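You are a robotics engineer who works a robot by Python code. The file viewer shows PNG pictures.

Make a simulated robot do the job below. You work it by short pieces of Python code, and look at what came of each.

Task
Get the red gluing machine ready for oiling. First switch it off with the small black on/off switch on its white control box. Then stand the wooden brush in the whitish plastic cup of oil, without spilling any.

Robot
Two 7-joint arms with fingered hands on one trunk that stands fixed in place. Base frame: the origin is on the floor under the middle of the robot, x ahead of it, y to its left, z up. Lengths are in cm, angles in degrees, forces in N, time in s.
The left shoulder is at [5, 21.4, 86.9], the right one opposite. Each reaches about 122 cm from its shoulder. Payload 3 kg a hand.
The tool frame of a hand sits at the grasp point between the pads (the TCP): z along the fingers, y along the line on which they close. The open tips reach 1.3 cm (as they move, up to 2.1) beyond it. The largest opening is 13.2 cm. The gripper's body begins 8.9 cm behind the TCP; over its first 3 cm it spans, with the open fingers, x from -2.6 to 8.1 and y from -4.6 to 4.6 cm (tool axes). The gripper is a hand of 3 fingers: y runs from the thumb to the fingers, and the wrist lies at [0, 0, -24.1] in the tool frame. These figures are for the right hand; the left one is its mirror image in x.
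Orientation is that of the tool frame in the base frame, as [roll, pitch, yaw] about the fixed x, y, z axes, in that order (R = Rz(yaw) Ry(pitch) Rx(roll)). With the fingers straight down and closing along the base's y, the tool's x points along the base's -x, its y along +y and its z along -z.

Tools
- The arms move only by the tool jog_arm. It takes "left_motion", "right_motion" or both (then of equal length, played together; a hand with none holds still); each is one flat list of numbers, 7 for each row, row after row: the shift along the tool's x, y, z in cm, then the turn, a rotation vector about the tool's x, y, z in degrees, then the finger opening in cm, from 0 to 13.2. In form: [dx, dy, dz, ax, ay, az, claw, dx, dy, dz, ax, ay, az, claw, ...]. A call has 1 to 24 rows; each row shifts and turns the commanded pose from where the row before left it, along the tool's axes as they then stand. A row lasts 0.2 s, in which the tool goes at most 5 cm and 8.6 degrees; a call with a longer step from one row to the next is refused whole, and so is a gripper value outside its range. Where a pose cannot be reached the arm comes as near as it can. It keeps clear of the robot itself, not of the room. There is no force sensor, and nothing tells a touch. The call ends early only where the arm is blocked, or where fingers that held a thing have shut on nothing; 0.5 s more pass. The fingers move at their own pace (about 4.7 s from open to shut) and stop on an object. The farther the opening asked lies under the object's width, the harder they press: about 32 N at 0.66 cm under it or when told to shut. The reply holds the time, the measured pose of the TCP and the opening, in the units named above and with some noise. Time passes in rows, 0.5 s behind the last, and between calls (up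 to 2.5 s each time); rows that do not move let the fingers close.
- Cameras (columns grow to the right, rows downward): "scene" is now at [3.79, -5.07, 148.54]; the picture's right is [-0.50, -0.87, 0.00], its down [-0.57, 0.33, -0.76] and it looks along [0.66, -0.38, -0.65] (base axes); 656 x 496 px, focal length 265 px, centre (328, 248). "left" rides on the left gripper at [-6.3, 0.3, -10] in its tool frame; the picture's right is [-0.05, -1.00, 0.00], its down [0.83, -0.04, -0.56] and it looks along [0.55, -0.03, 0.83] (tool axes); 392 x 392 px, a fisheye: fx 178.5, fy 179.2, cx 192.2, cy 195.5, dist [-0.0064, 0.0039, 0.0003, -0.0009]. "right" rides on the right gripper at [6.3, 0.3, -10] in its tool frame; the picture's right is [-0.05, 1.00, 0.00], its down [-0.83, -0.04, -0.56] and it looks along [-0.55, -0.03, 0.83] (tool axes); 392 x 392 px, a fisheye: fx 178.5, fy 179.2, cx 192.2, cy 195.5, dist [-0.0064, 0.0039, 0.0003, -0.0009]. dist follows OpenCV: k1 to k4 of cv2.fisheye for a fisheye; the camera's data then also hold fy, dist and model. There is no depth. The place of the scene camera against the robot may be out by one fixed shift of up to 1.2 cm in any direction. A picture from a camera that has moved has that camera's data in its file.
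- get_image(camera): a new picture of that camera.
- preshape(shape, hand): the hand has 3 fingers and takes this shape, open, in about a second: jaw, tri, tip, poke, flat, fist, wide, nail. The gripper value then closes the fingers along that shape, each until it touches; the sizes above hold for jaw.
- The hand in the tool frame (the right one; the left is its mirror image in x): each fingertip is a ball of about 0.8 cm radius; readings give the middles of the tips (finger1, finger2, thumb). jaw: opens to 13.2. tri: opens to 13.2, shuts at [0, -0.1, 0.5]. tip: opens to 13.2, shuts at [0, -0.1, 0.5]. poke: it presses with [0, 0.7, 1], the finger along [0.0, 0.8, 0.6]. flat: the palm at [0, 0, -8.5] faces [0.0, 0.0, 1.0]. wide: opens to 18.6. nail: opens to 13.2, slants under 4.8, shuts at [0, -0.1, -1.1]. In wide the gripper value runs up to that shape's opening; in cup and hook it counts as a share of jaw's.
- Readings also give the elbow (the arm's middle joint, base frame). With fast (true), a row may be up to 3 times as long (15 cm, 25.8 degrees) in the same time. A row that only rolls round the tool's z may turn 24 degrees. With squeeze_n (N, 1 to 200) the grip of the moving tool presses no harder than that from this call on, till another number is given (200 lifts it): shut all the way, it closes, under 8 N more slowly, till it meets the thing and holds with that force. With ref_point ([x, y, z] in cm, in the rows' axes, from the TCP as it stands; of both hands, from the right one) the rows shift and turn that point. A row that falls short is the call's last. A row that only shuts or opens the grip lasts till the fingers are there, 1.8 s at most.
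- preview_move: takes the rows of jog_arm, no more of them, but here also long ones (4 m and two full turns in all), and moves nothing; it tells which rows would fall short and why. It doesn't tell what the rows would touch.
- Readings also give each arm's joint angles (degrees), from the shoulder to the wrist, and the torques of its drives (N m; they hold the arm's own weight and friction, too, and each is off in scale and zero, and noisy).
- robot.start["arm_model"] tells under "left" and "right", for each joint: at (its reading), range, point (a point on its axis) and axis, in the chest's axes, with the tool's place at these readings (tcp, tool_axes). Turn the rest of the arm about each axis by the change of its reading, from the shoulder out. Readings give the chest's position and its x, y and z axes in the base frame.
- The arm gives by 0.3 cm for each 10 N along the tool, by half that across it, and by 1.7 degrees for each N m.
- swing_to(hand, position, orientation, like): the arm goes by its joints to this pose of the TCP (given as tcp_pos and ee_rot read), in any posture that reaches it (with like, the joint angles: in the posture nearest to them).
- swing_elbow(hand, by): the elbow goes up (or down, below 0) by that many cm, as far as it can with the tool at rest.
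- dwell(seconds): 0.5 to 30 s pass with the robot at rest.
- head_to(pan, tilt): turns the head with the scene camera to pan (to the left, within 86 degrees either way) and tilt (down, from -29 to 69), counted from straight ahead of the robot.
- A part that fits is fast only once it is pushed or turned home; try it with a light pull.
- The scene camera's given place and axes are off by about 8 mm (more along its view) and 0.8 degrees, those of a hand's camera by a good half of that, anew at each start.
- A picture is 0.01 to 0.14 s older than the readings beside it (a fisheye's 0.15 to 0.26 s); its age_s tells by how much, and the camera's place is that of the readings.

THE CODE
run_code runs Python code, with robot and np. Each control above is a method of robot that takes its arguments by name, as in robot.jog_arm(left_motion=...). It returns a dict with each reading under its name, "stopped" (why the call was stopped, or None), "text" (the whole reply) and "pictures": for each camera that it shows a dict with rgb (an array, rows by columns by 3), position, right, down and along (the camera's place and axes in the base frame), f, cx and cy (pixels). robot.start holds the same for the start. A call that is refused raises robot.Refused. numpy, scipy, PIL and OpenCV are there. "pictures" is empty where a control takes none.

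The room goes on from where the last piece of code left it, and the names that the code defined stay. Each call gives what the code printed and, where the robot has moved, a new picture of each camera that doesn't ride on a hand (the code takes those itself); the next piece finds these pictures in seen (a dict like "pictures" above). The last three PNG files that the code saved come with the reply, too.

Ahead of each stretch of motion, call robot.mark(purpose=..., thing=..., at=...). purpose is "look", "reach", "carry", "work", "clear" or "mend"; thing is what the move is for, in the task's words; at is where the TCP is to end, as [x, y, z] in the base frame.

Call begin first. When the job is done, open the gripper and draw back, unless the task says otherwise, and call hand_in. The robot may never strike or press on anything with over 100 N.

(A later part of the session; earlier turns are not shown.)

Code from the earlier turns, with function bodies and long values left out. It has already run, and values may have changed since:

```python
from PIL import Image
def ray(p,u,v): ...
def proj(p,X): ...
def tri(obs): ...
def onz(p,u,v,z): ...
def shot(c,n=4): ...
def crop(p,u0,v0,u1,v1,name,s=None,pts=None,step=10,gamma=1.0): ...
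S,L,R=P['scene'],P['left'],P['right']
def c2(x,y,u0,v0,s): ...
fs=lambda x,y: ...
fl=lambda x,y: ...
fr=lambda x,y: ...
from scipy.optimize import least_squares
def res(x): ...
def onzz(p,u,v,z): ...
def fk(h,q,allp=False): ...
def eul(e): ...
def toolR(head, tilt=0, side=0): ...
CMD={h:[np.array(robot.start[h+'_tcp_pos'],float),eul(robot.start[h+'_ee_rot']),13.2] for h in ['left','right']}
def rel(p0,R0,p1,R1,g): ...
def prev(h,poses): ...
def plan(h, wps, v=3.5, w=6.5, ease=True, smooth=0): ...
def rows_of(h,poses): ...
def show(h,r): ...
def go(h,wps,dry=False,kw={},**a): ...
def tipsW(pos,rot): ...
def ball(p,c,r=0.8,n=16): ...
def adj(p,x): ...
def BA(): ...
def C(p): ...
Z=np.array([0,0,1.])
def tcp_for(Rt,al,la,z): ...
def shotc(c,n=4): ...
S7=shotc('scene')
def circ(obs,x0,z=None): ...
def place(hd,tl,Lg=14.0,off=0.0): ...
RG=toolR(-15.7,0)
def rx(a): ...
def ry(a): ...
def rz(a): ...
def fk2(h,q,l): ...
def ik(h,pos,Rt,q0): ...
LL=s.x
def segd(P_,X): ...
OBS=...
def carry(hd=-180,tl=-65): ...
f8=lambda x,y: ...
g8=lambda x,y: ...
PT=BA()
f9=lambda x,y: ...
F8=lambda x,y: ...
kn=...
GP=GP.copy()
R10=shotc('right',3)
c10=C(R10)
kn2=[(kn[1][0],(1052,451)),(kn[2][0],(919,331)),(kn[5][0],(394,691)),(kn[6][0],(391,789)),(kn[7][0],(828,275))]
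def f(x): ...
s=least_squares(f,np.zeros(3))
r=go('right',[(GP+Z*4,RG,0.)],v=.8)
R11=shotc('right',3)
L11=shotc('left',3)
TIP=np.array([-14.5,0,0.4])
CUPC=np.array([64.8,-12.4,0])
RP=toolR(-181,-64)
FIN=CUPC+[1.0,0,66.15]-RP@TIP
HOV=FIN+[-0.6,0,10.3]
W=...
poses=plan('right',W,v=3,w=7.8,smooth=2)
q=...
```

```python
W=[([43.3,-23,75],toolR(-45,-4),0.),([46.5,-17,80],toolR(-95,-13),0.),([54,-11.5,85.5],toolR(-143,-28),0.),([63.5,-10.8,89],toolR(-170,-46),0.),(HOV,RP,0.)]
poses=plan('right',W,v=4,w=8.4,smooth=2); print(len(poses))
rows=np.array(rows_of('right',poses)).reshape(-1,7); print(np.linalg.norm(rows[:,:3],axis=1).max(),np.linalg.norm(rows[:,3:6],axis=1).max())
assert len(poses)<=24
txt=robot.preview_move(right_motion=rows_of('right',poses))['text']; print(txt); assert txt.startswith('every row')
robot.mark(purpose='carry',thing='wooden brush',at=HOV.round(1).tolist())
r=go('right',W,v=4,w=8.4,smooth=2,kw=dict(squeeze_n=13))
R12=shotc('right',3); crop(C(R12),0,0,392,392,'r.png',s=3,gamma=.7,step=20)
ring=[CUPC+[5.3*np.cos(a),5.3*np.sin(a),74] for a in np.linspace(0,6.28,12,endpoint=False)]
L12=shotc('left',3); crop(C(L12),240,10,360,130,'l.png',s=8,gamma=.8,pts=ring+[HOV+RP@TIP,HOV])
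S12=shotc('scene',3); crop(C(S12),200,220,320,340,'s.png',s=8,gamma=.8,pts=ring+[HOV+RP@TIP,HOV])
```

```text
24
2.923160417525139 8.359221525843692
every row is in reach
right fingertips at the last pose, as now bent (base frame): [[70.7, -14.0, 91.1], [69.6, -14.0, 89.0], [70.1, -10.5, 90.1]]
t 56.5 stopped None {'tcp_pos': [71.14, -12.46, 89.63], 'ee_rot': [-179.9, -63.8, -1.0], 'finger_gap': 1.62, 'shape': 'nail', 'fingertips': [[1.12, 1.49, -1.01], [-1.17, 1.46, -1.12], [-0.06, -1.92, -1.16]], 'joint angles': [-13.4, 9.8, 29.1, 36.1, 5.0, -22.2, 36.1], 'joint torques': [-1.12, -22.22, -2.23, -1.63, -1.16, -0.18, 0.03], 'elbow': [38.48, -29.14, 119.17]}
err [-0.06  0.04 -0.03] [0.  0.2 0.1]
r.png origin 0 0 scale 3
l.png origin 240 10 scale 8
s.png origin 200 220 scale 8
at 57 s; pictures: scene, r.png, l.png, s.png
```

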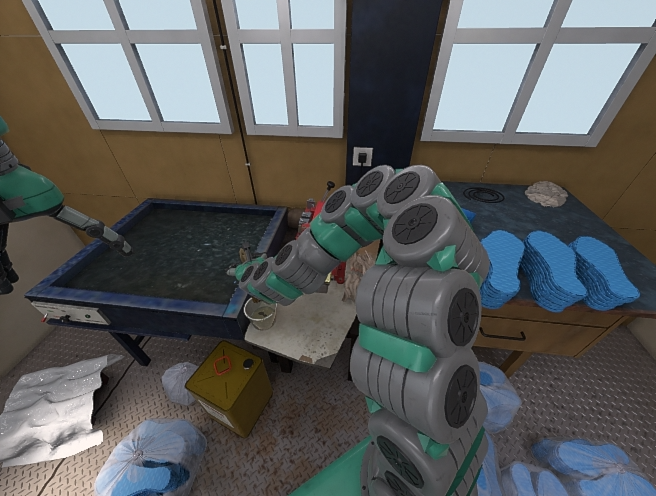

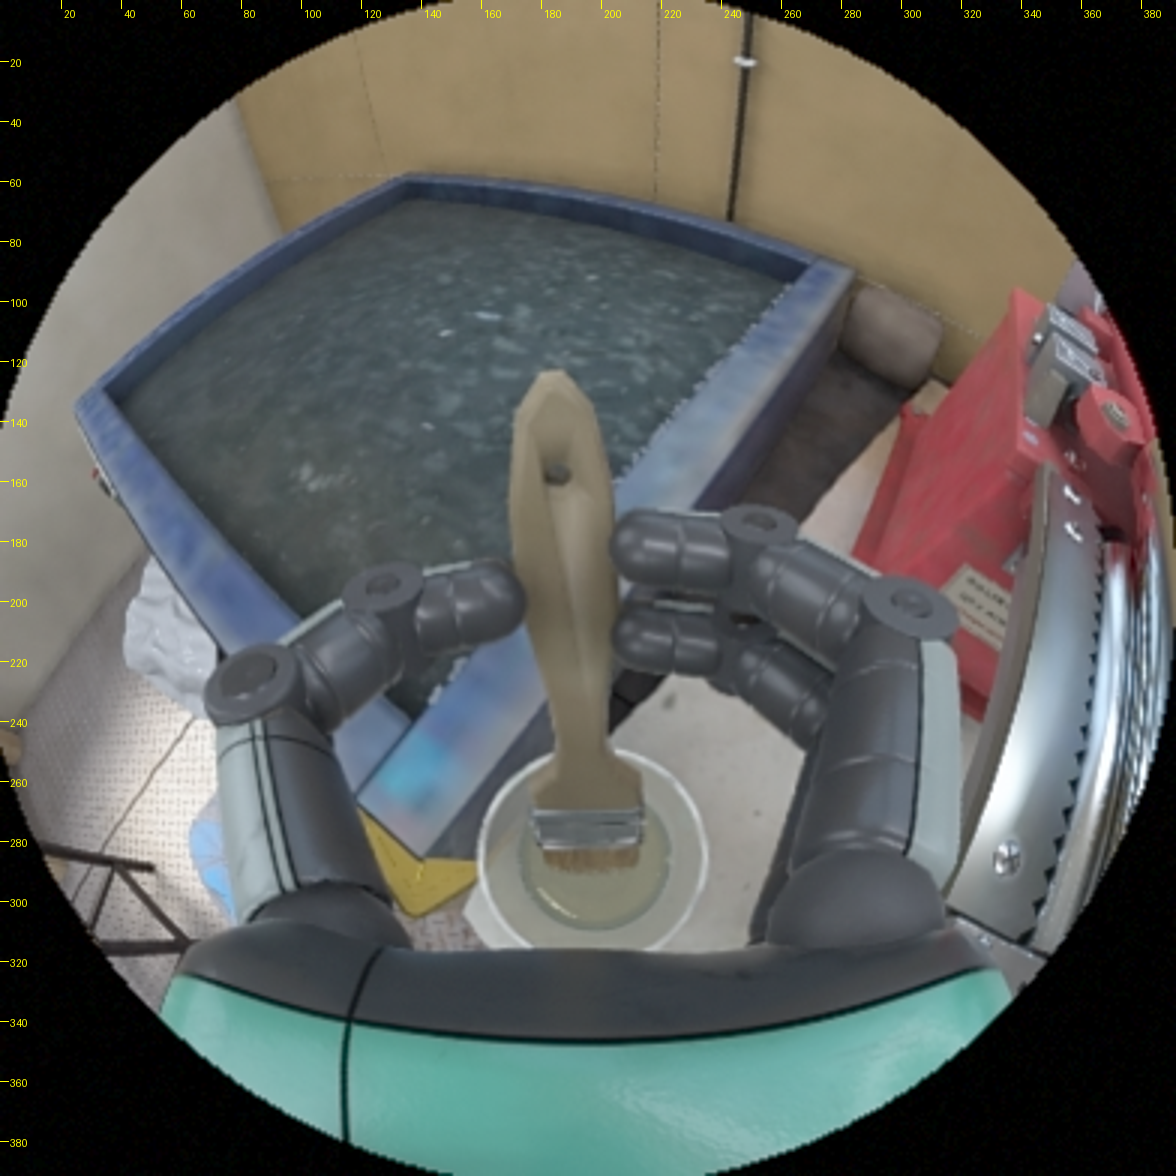

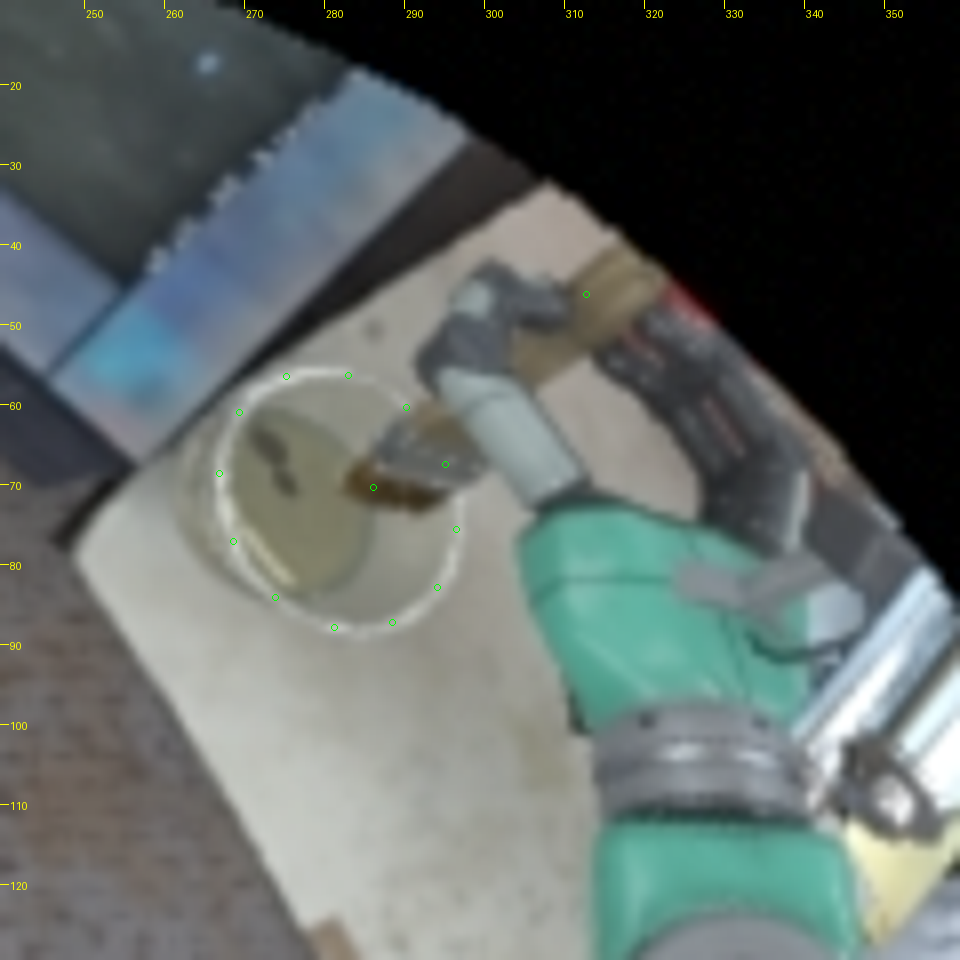

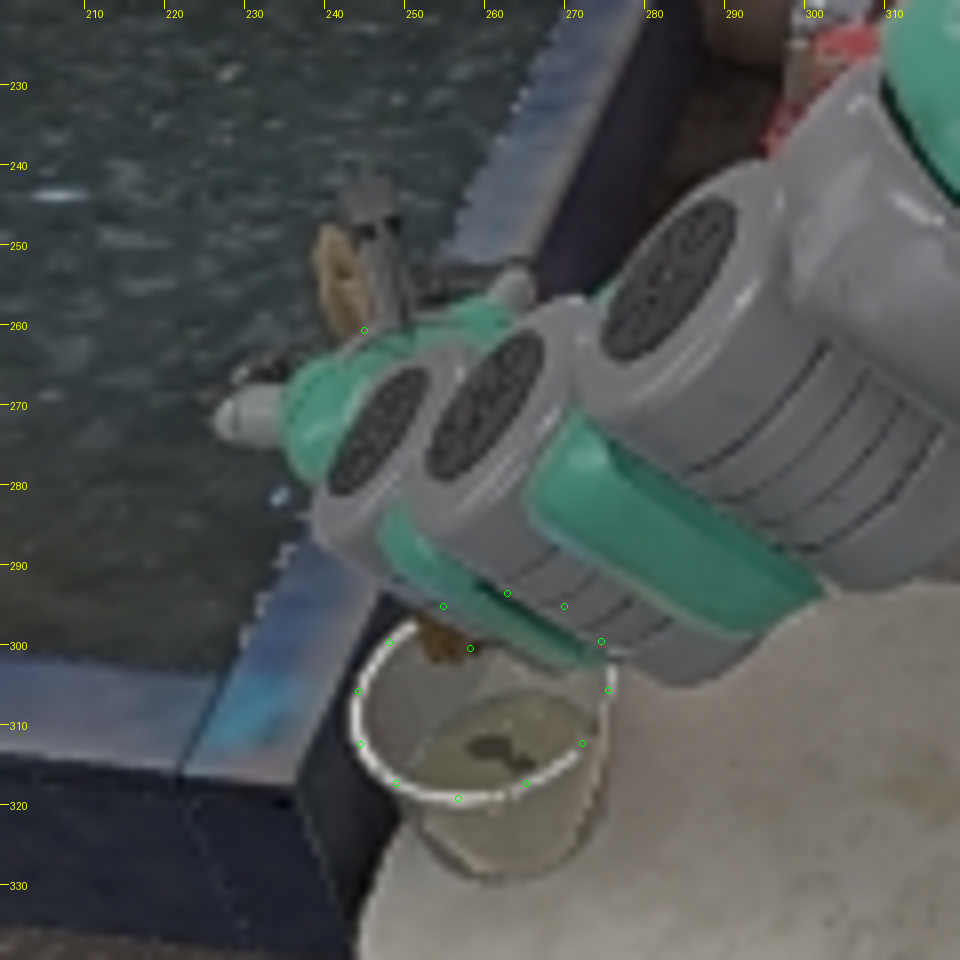

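```python
c12=C(R12)
rimr=[(c12,u/3-.5,v/3-.5) for u,v in [(478,860),(707,860),(500,795),(680,785),(640,755),(530,768),(500,922),(685,922)]]
circ(rimr,[65,-12,74,5.3],z=74.)
print(tri([(c12,196.5,289.5),(C(L12),287.3,71.8)]),HOV+RP@TIP)
FIN2=FIN+[0.15,-0.1,0]
W=[(FIN2,RP,0.)]
poses=plan('right',W,v=1.4); poses+=[poses[-1]]
txt=robot.preview_move(right_motion=rows_of('right',poses))['text']; print(txt); assert txt.startswith('every row')
robot.mark(purpose='carry',thing='wooden brush',at=FIN2.round(1).tolist())
r=robot.jog_arm(right_motion=rows_of('right',poses)); CMD['right']=list(poses[-1]); show('right',r)
R13=shotc('right',3); crop(C(R13),60,100,340,330,'r.png',s=4,gamma=.7,step=20,pts=ring)
L13=shotc('left',3); crop(C(L13),240,10,360,130,'l.png',s=8,gamma=.8,pts=ring)
S13=shotc('scene',3); crop(C(S13),200,220,320,340,'s.png',s=8,gamma=.8,pts=ring)
```

```text
[ 65.06 -12.68  74.01   5.38] [ 0.04 -0.03 -0.02  0.    0.08 -0.08  0.02 -0.02]
(array([ 64.61, -12.58,  76.98]), [0.16, 0.16]) [ 65.2  -12.4   76.45]
every row is in reach
right fingertips at the last pose, as now bent (base frame): [[71.4, -14.1, 80.8], [70.4, -14.1, 78.7], [70.9, -10.7, 79.8]]
t 58.9 stopped None {'tcp_pos': [71.8, -12.51, 79.38], 'ee_rot': [180.0, -63.9, -0.9], 'finger_gap': 1.65, 'shape': 'nail', 'fingertips': [[1.12, 1.49, -1.01], [-1.17, 1.46, -1.12], [-0.06, -1.92, -1.16]], 'joint angles': [-14.7, 15.1, 27.7, 35.2, -6.8, -24.2, 47.1], 'joint torques': [-0.84, -20.48, -1.58, -0.17, -0.79, -0.32, -0.05], 'elbow': [42.43, -27.41, 111.73]}
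r.png origin 60 100 scale 4
l.png origin 240 10 scale 8
s.png origin 200 220 scale 8
at 59 s; pictures: scene, r.png, l.png, s.png
```

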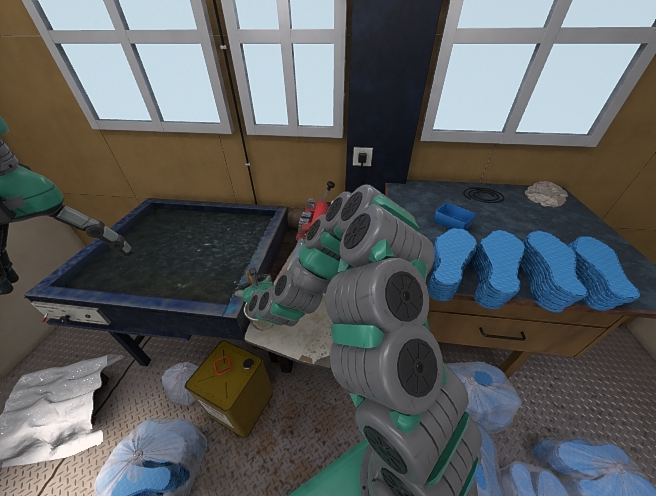

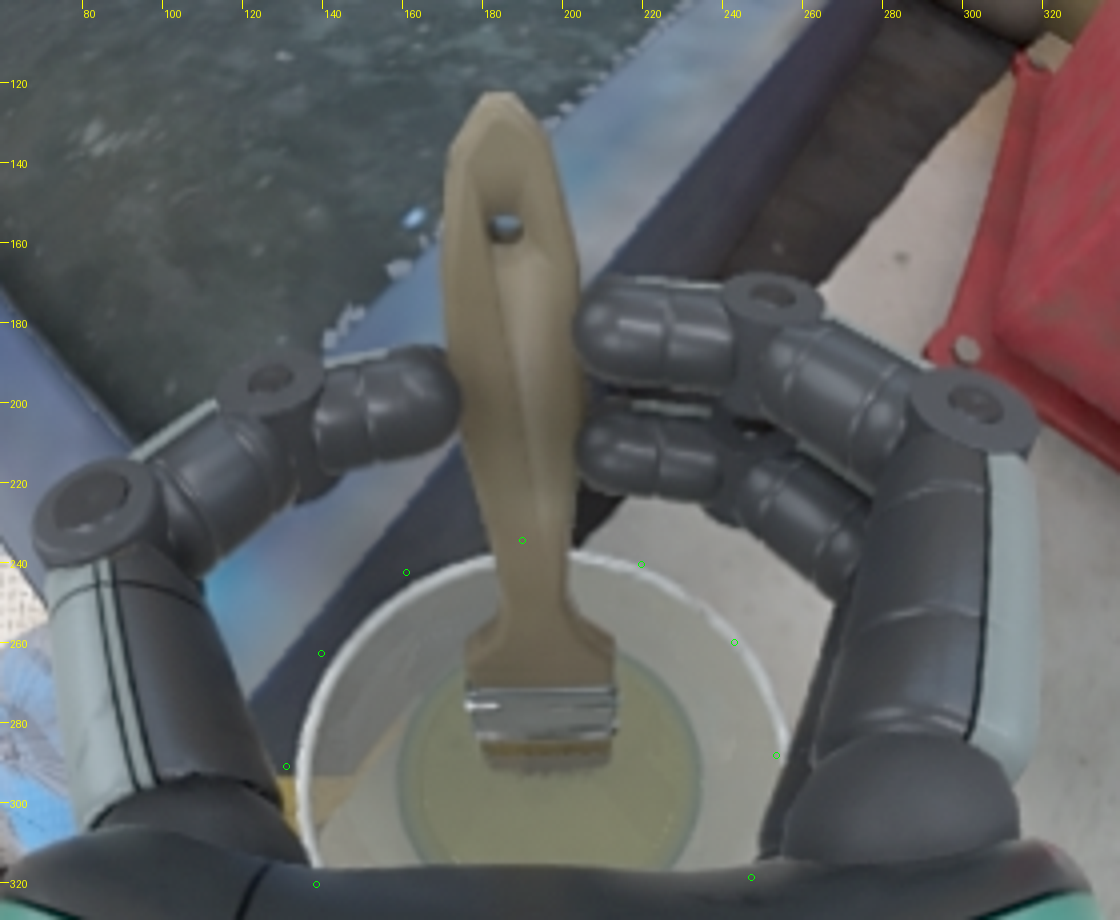

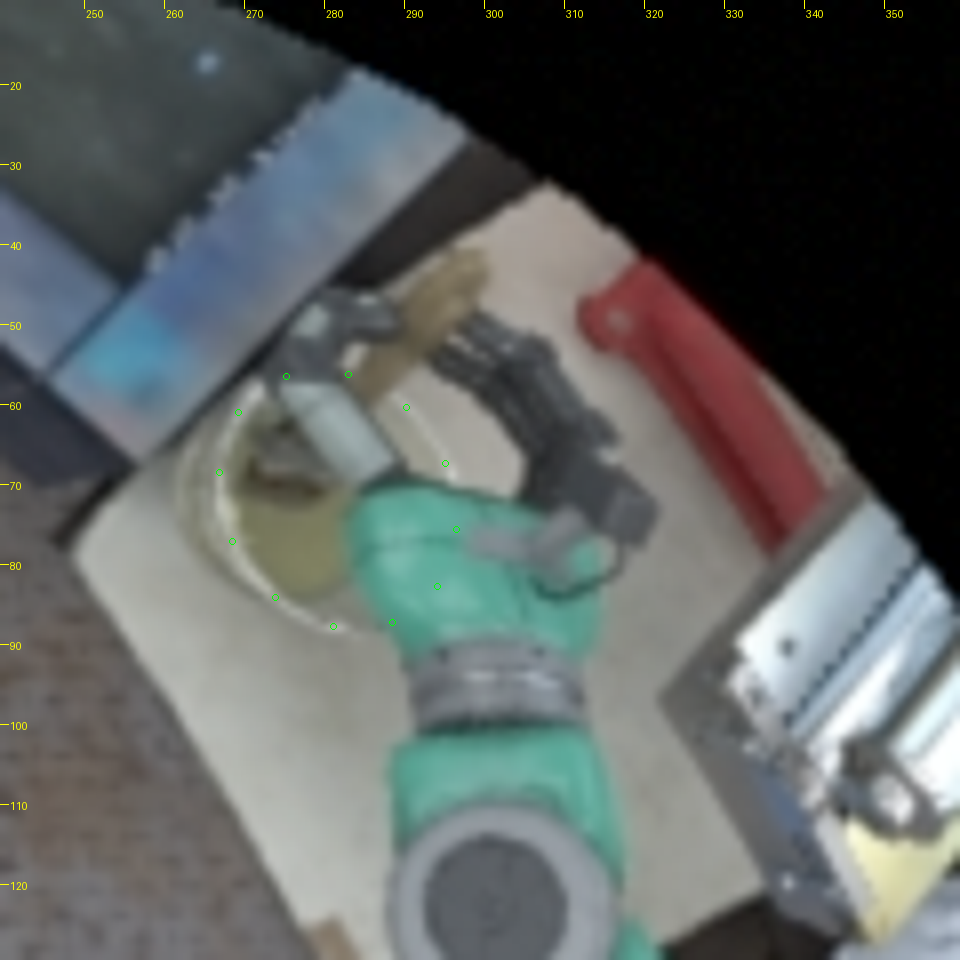

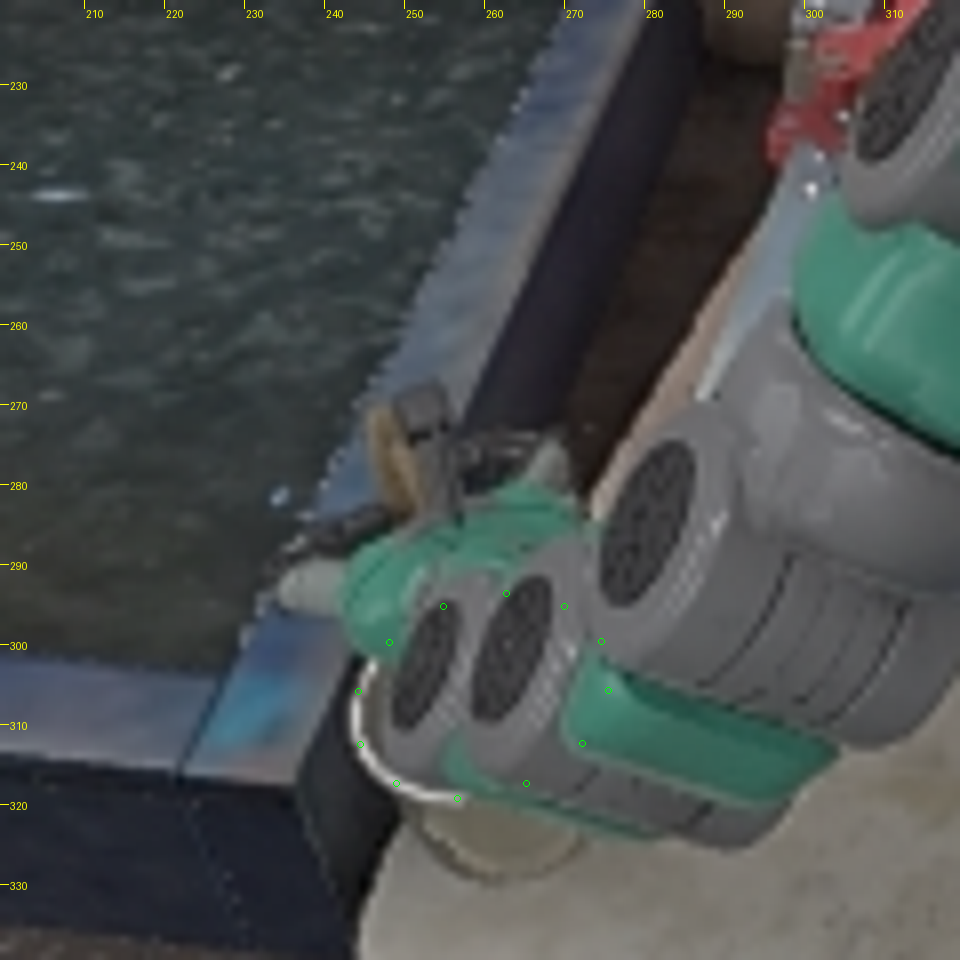

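```python
robot.mark(purpose='clear',thing='wooden brush',at=FIN2.round(1).tolist())
poses=[(FIN2,RP,4.7)]
r=robot.jog_arm(right_motion=[0,0,0,0,0,0,4.7]); CMD['right']=list(poses[-1]); show('right',r)
R14=shotc('right',3); crop(C(R14),60,100,340,330,'r.png',s=4,gamma=.7,step=20,pts=ring)
L14=shotc('left',3); crop(C(L14),240,10,360,130,'l.png',s=8,gamma=.8,pts=ring)
```

```text
t 60.4 stopped None {'tcp_pos': [71.78, -12.52, 79.35], 'ee_rot': [179.9, -63.9, -0.8], 'finger_gap': 4.8, 'shape': 'nail', 'fingertips': [[1.24, 3.12, -0.97], [-1.2, 3.1, -1.1], [0.0, -3.25, -1.07]], 'joint angles': [-14.7, 15.1, 27.7, 35.2, -6.8, -24.2, 47.1], 'joint torques': [-1.13, -22.5, -1.91, -0.76, -0.98, -0.59, 0.01], 'elbow': [42.43, -27.41, 111.73]}
r.png origin 60 100 scale 4
l.png origin 240 10 scale 8
at 60 s; pictures: scene, r.png, l.png
```

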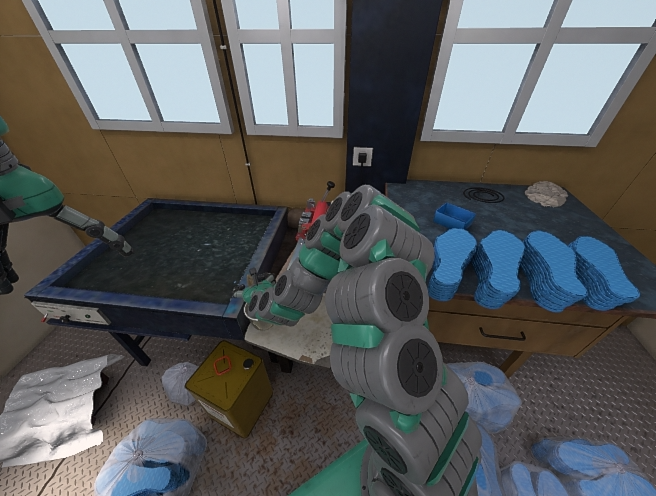

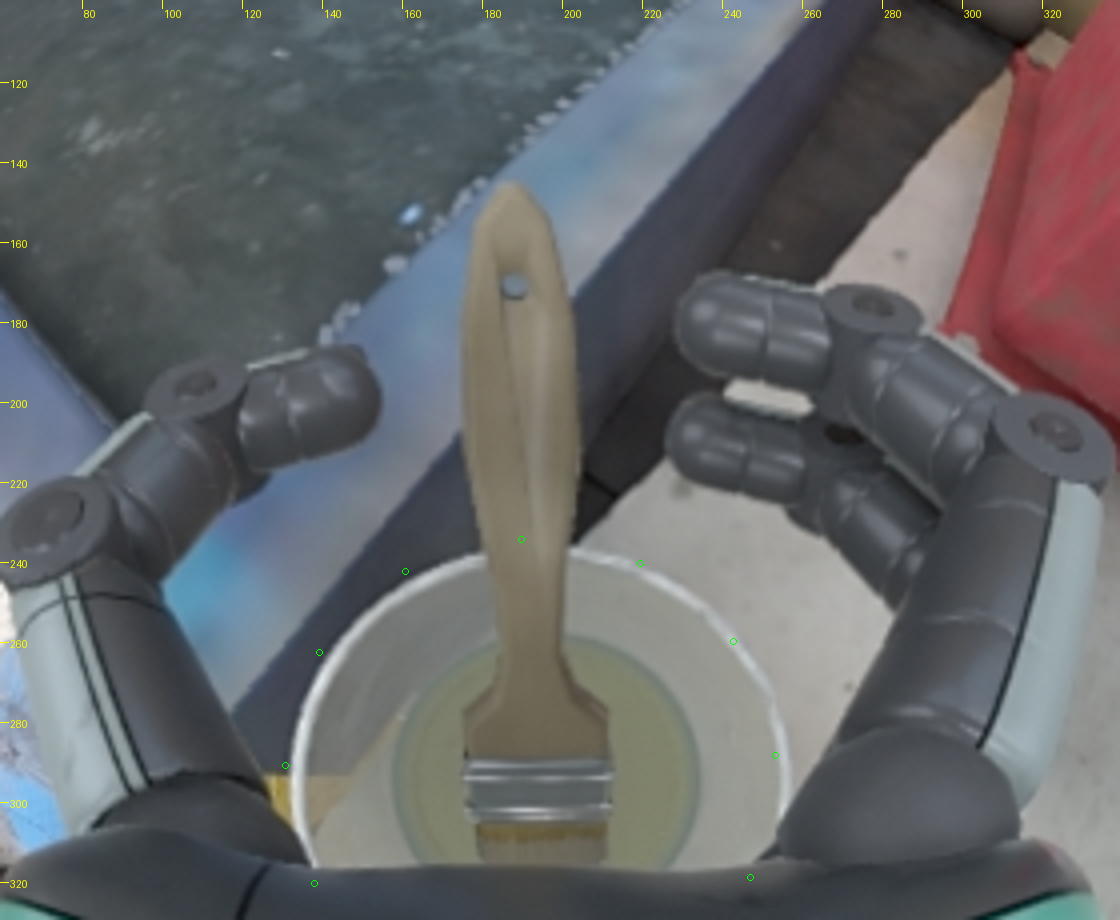

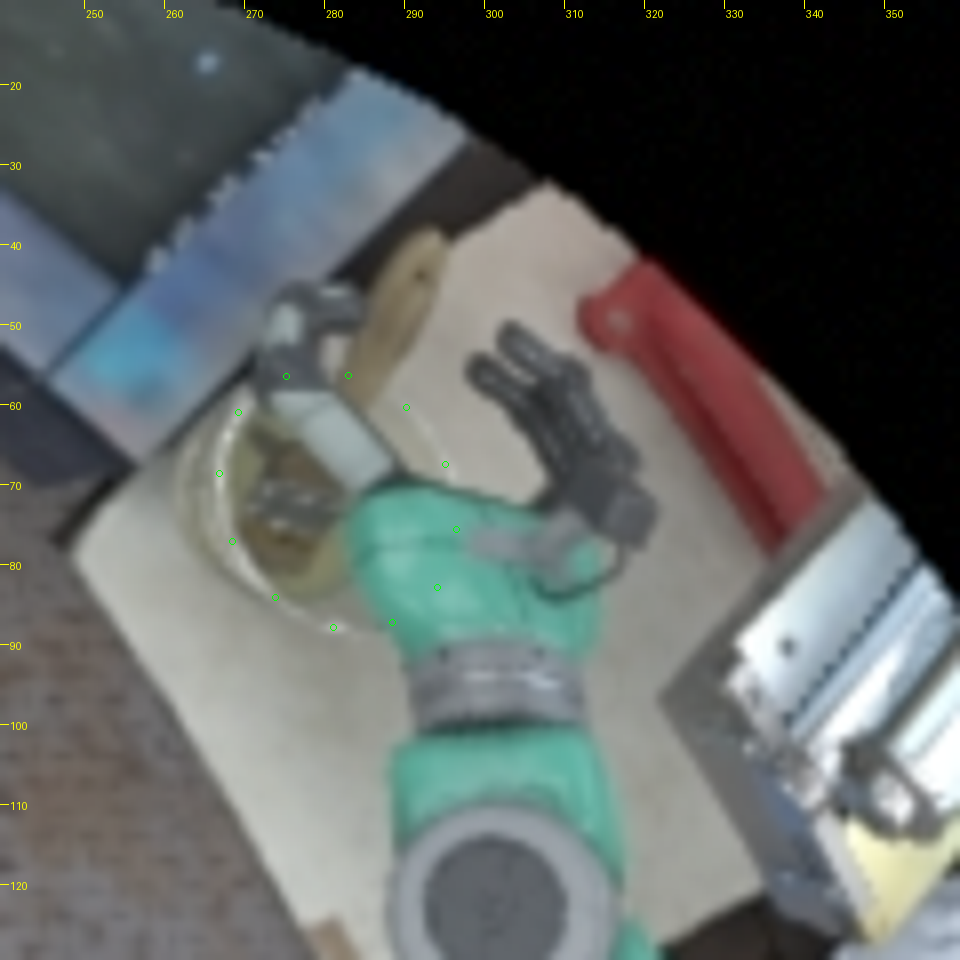

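```python
W=[([69.5,-12,85],toolR(-181,-58),6.),([62,-10.5,99],toolR(-181,-38),9.)]
txt=robot.preview_move(right_motion=rows_of('right',plan('right',W,v=3,smooth=.8)))['text']; print(txt); assert txt.startswith('every row')
robot.mark(purpose='clear',thing='wooden brush',at=[62,-10.5,99])
r=go('right',W,v=3,smooth=.8)
R15=shotc('right',3); crop(C(R15),0,0,392,392,'r.png',s=3,gamma=.7,step=20)
L15=shotc('left',3); crop(C(L15),240,10,360,130,'l.png',s=8,gamma=.8,pts=ring)
S15=shotc('scene',3); crop(C(S15),215,255,315,355,'s.png',s=9,gamma=.8,pts=ring)
```

```text
every row is in reach
right fingertips at the last pose, as now bent (base frame): [[62.2, -13.6, 100.4], [60.3, -13.6, 99.0], [61.3, -7.2, 99.8]]
t 62.8 stopped None {'tcp_pos': [61.81, -10.36, 98.94], 'ee_rot': [-179.9, -38.0, -1.3], 'finger_gap': 8.66, 'shape': 'nail', 'fingertips': [[1.24, 5.26, 0.45], [-1.21, 5.25, 0.53], [-0.03, -5.47, 0.41]], 'joint angles': [-21.8, 2.3, 13.5, 31.8, 92.8, -10.8, -6.1], 'joint torques': [-1.64, -17.45, -2.15, -3.75, -0.48, 0.23, 0.03], 'elbow': [29.54, -21.68, 137.67]}
err [-0.19  0.14 -0.06] [ 0.1 -0.  -0.2]
r.png origin 0 0 scale 3
l.png origin 240 10 scale 8
s.png origin 215 255 scale 9
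at 63 s; pictures: scene, r.png, l.png, s.png
```

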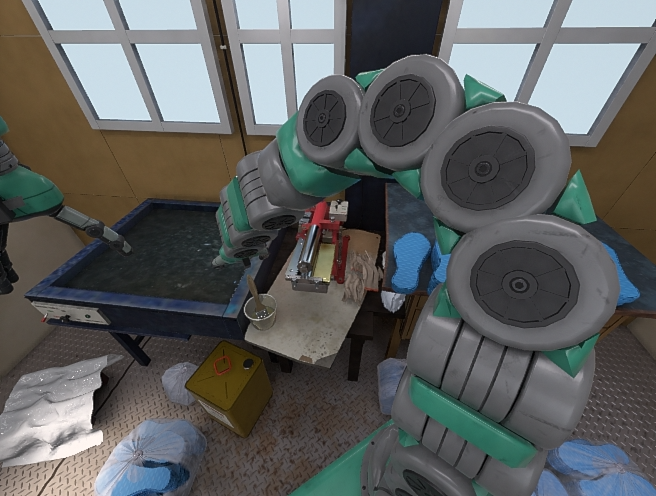

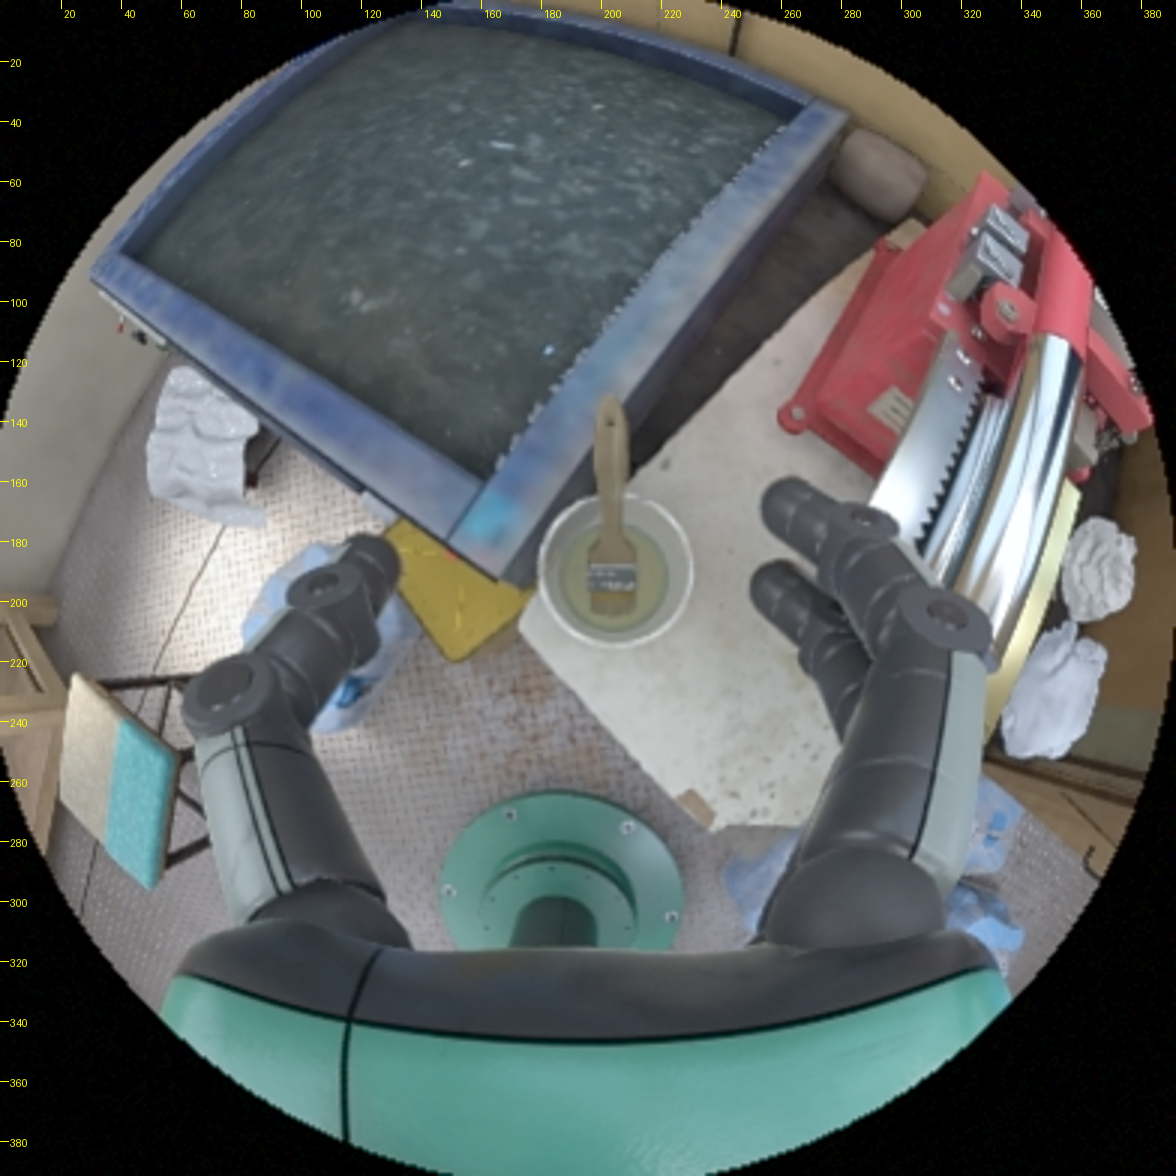

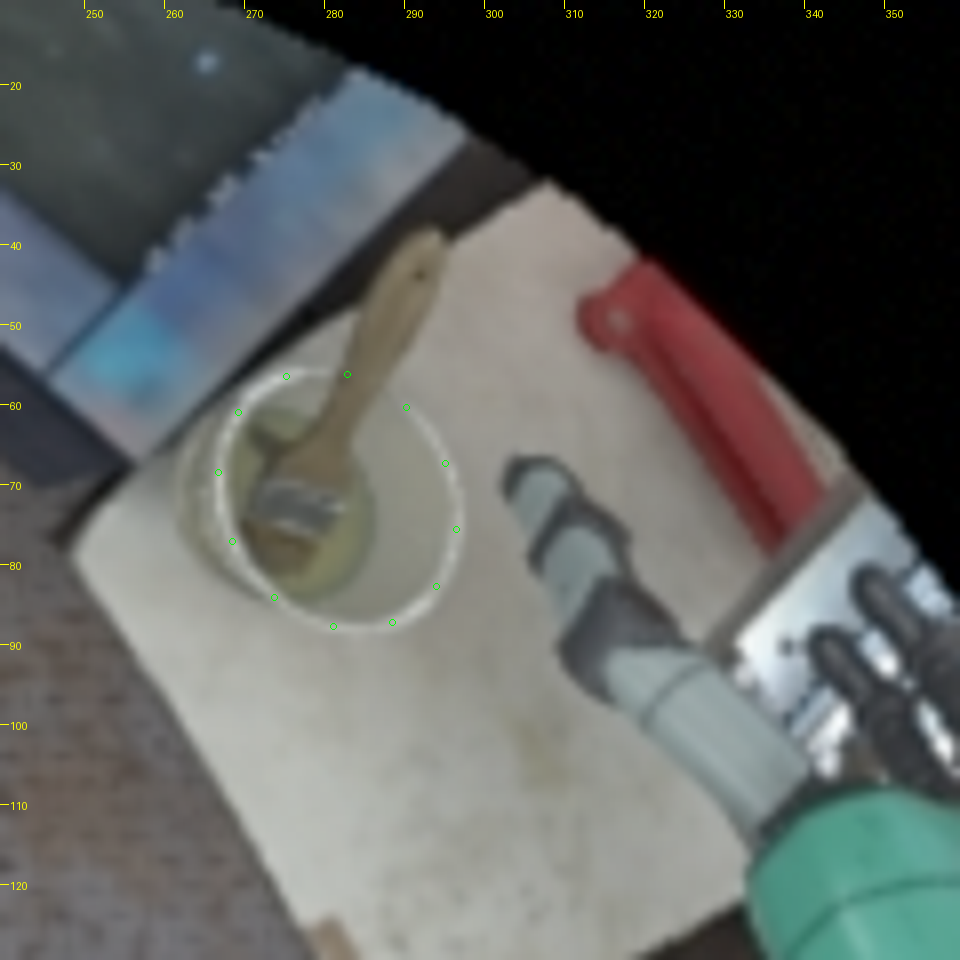

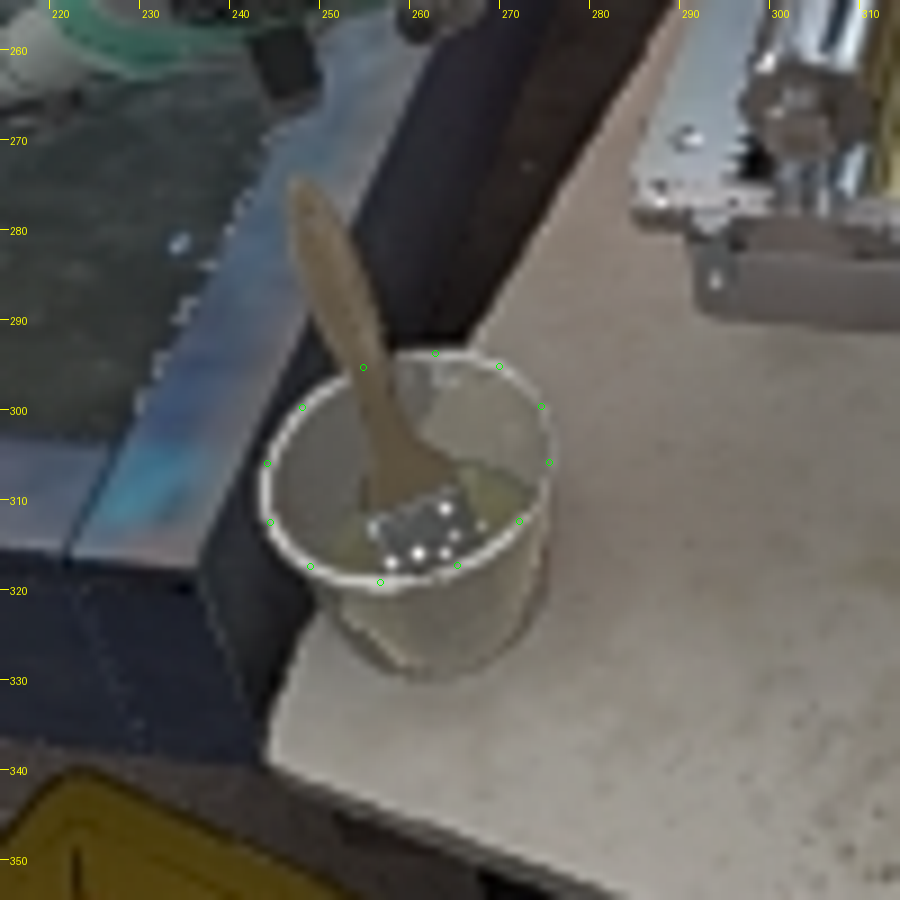

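```python
E,e1=tri([(C(R15),202.8,130.7),(C(L15),294,38),(C(S15),247.7,274)]); F_,e2=tri([(C(R15),203.5,192),(C(L15),276.3,72.8),(C(S15),261,313.5)])
d=E-F_; print(E,e1,F_,e2,'lean',np.degrees(np.arccos(d[2]/np.linalg.norm(d))),'tip',F_-d/np.linalg.norm(d)*4.3)
a=np.hstack([p['rgb'][192:228,318:354] for p in (S,S7,S15)]); Image.fromarray(a).resize((1296,432),Image.BICUBIC).save('s.png')
```

```text
[ 74.93 -12.63  80.23] [0.43, 0.37, 0.08] [ 64.28 -12.15  70.48] [0.47, 0.33, 0.17] lean 47.555070013677295 tip [ 61.11013464 -12.00713283  67.57801059]
at 63 s; pictures: s.png
```

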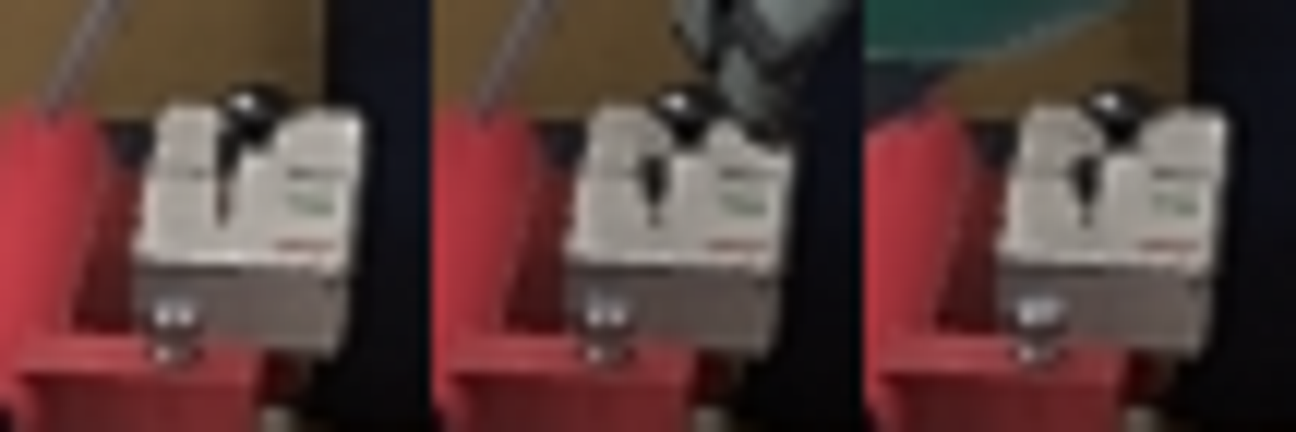

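Request:
hand_in()

```text
Handed in.
```

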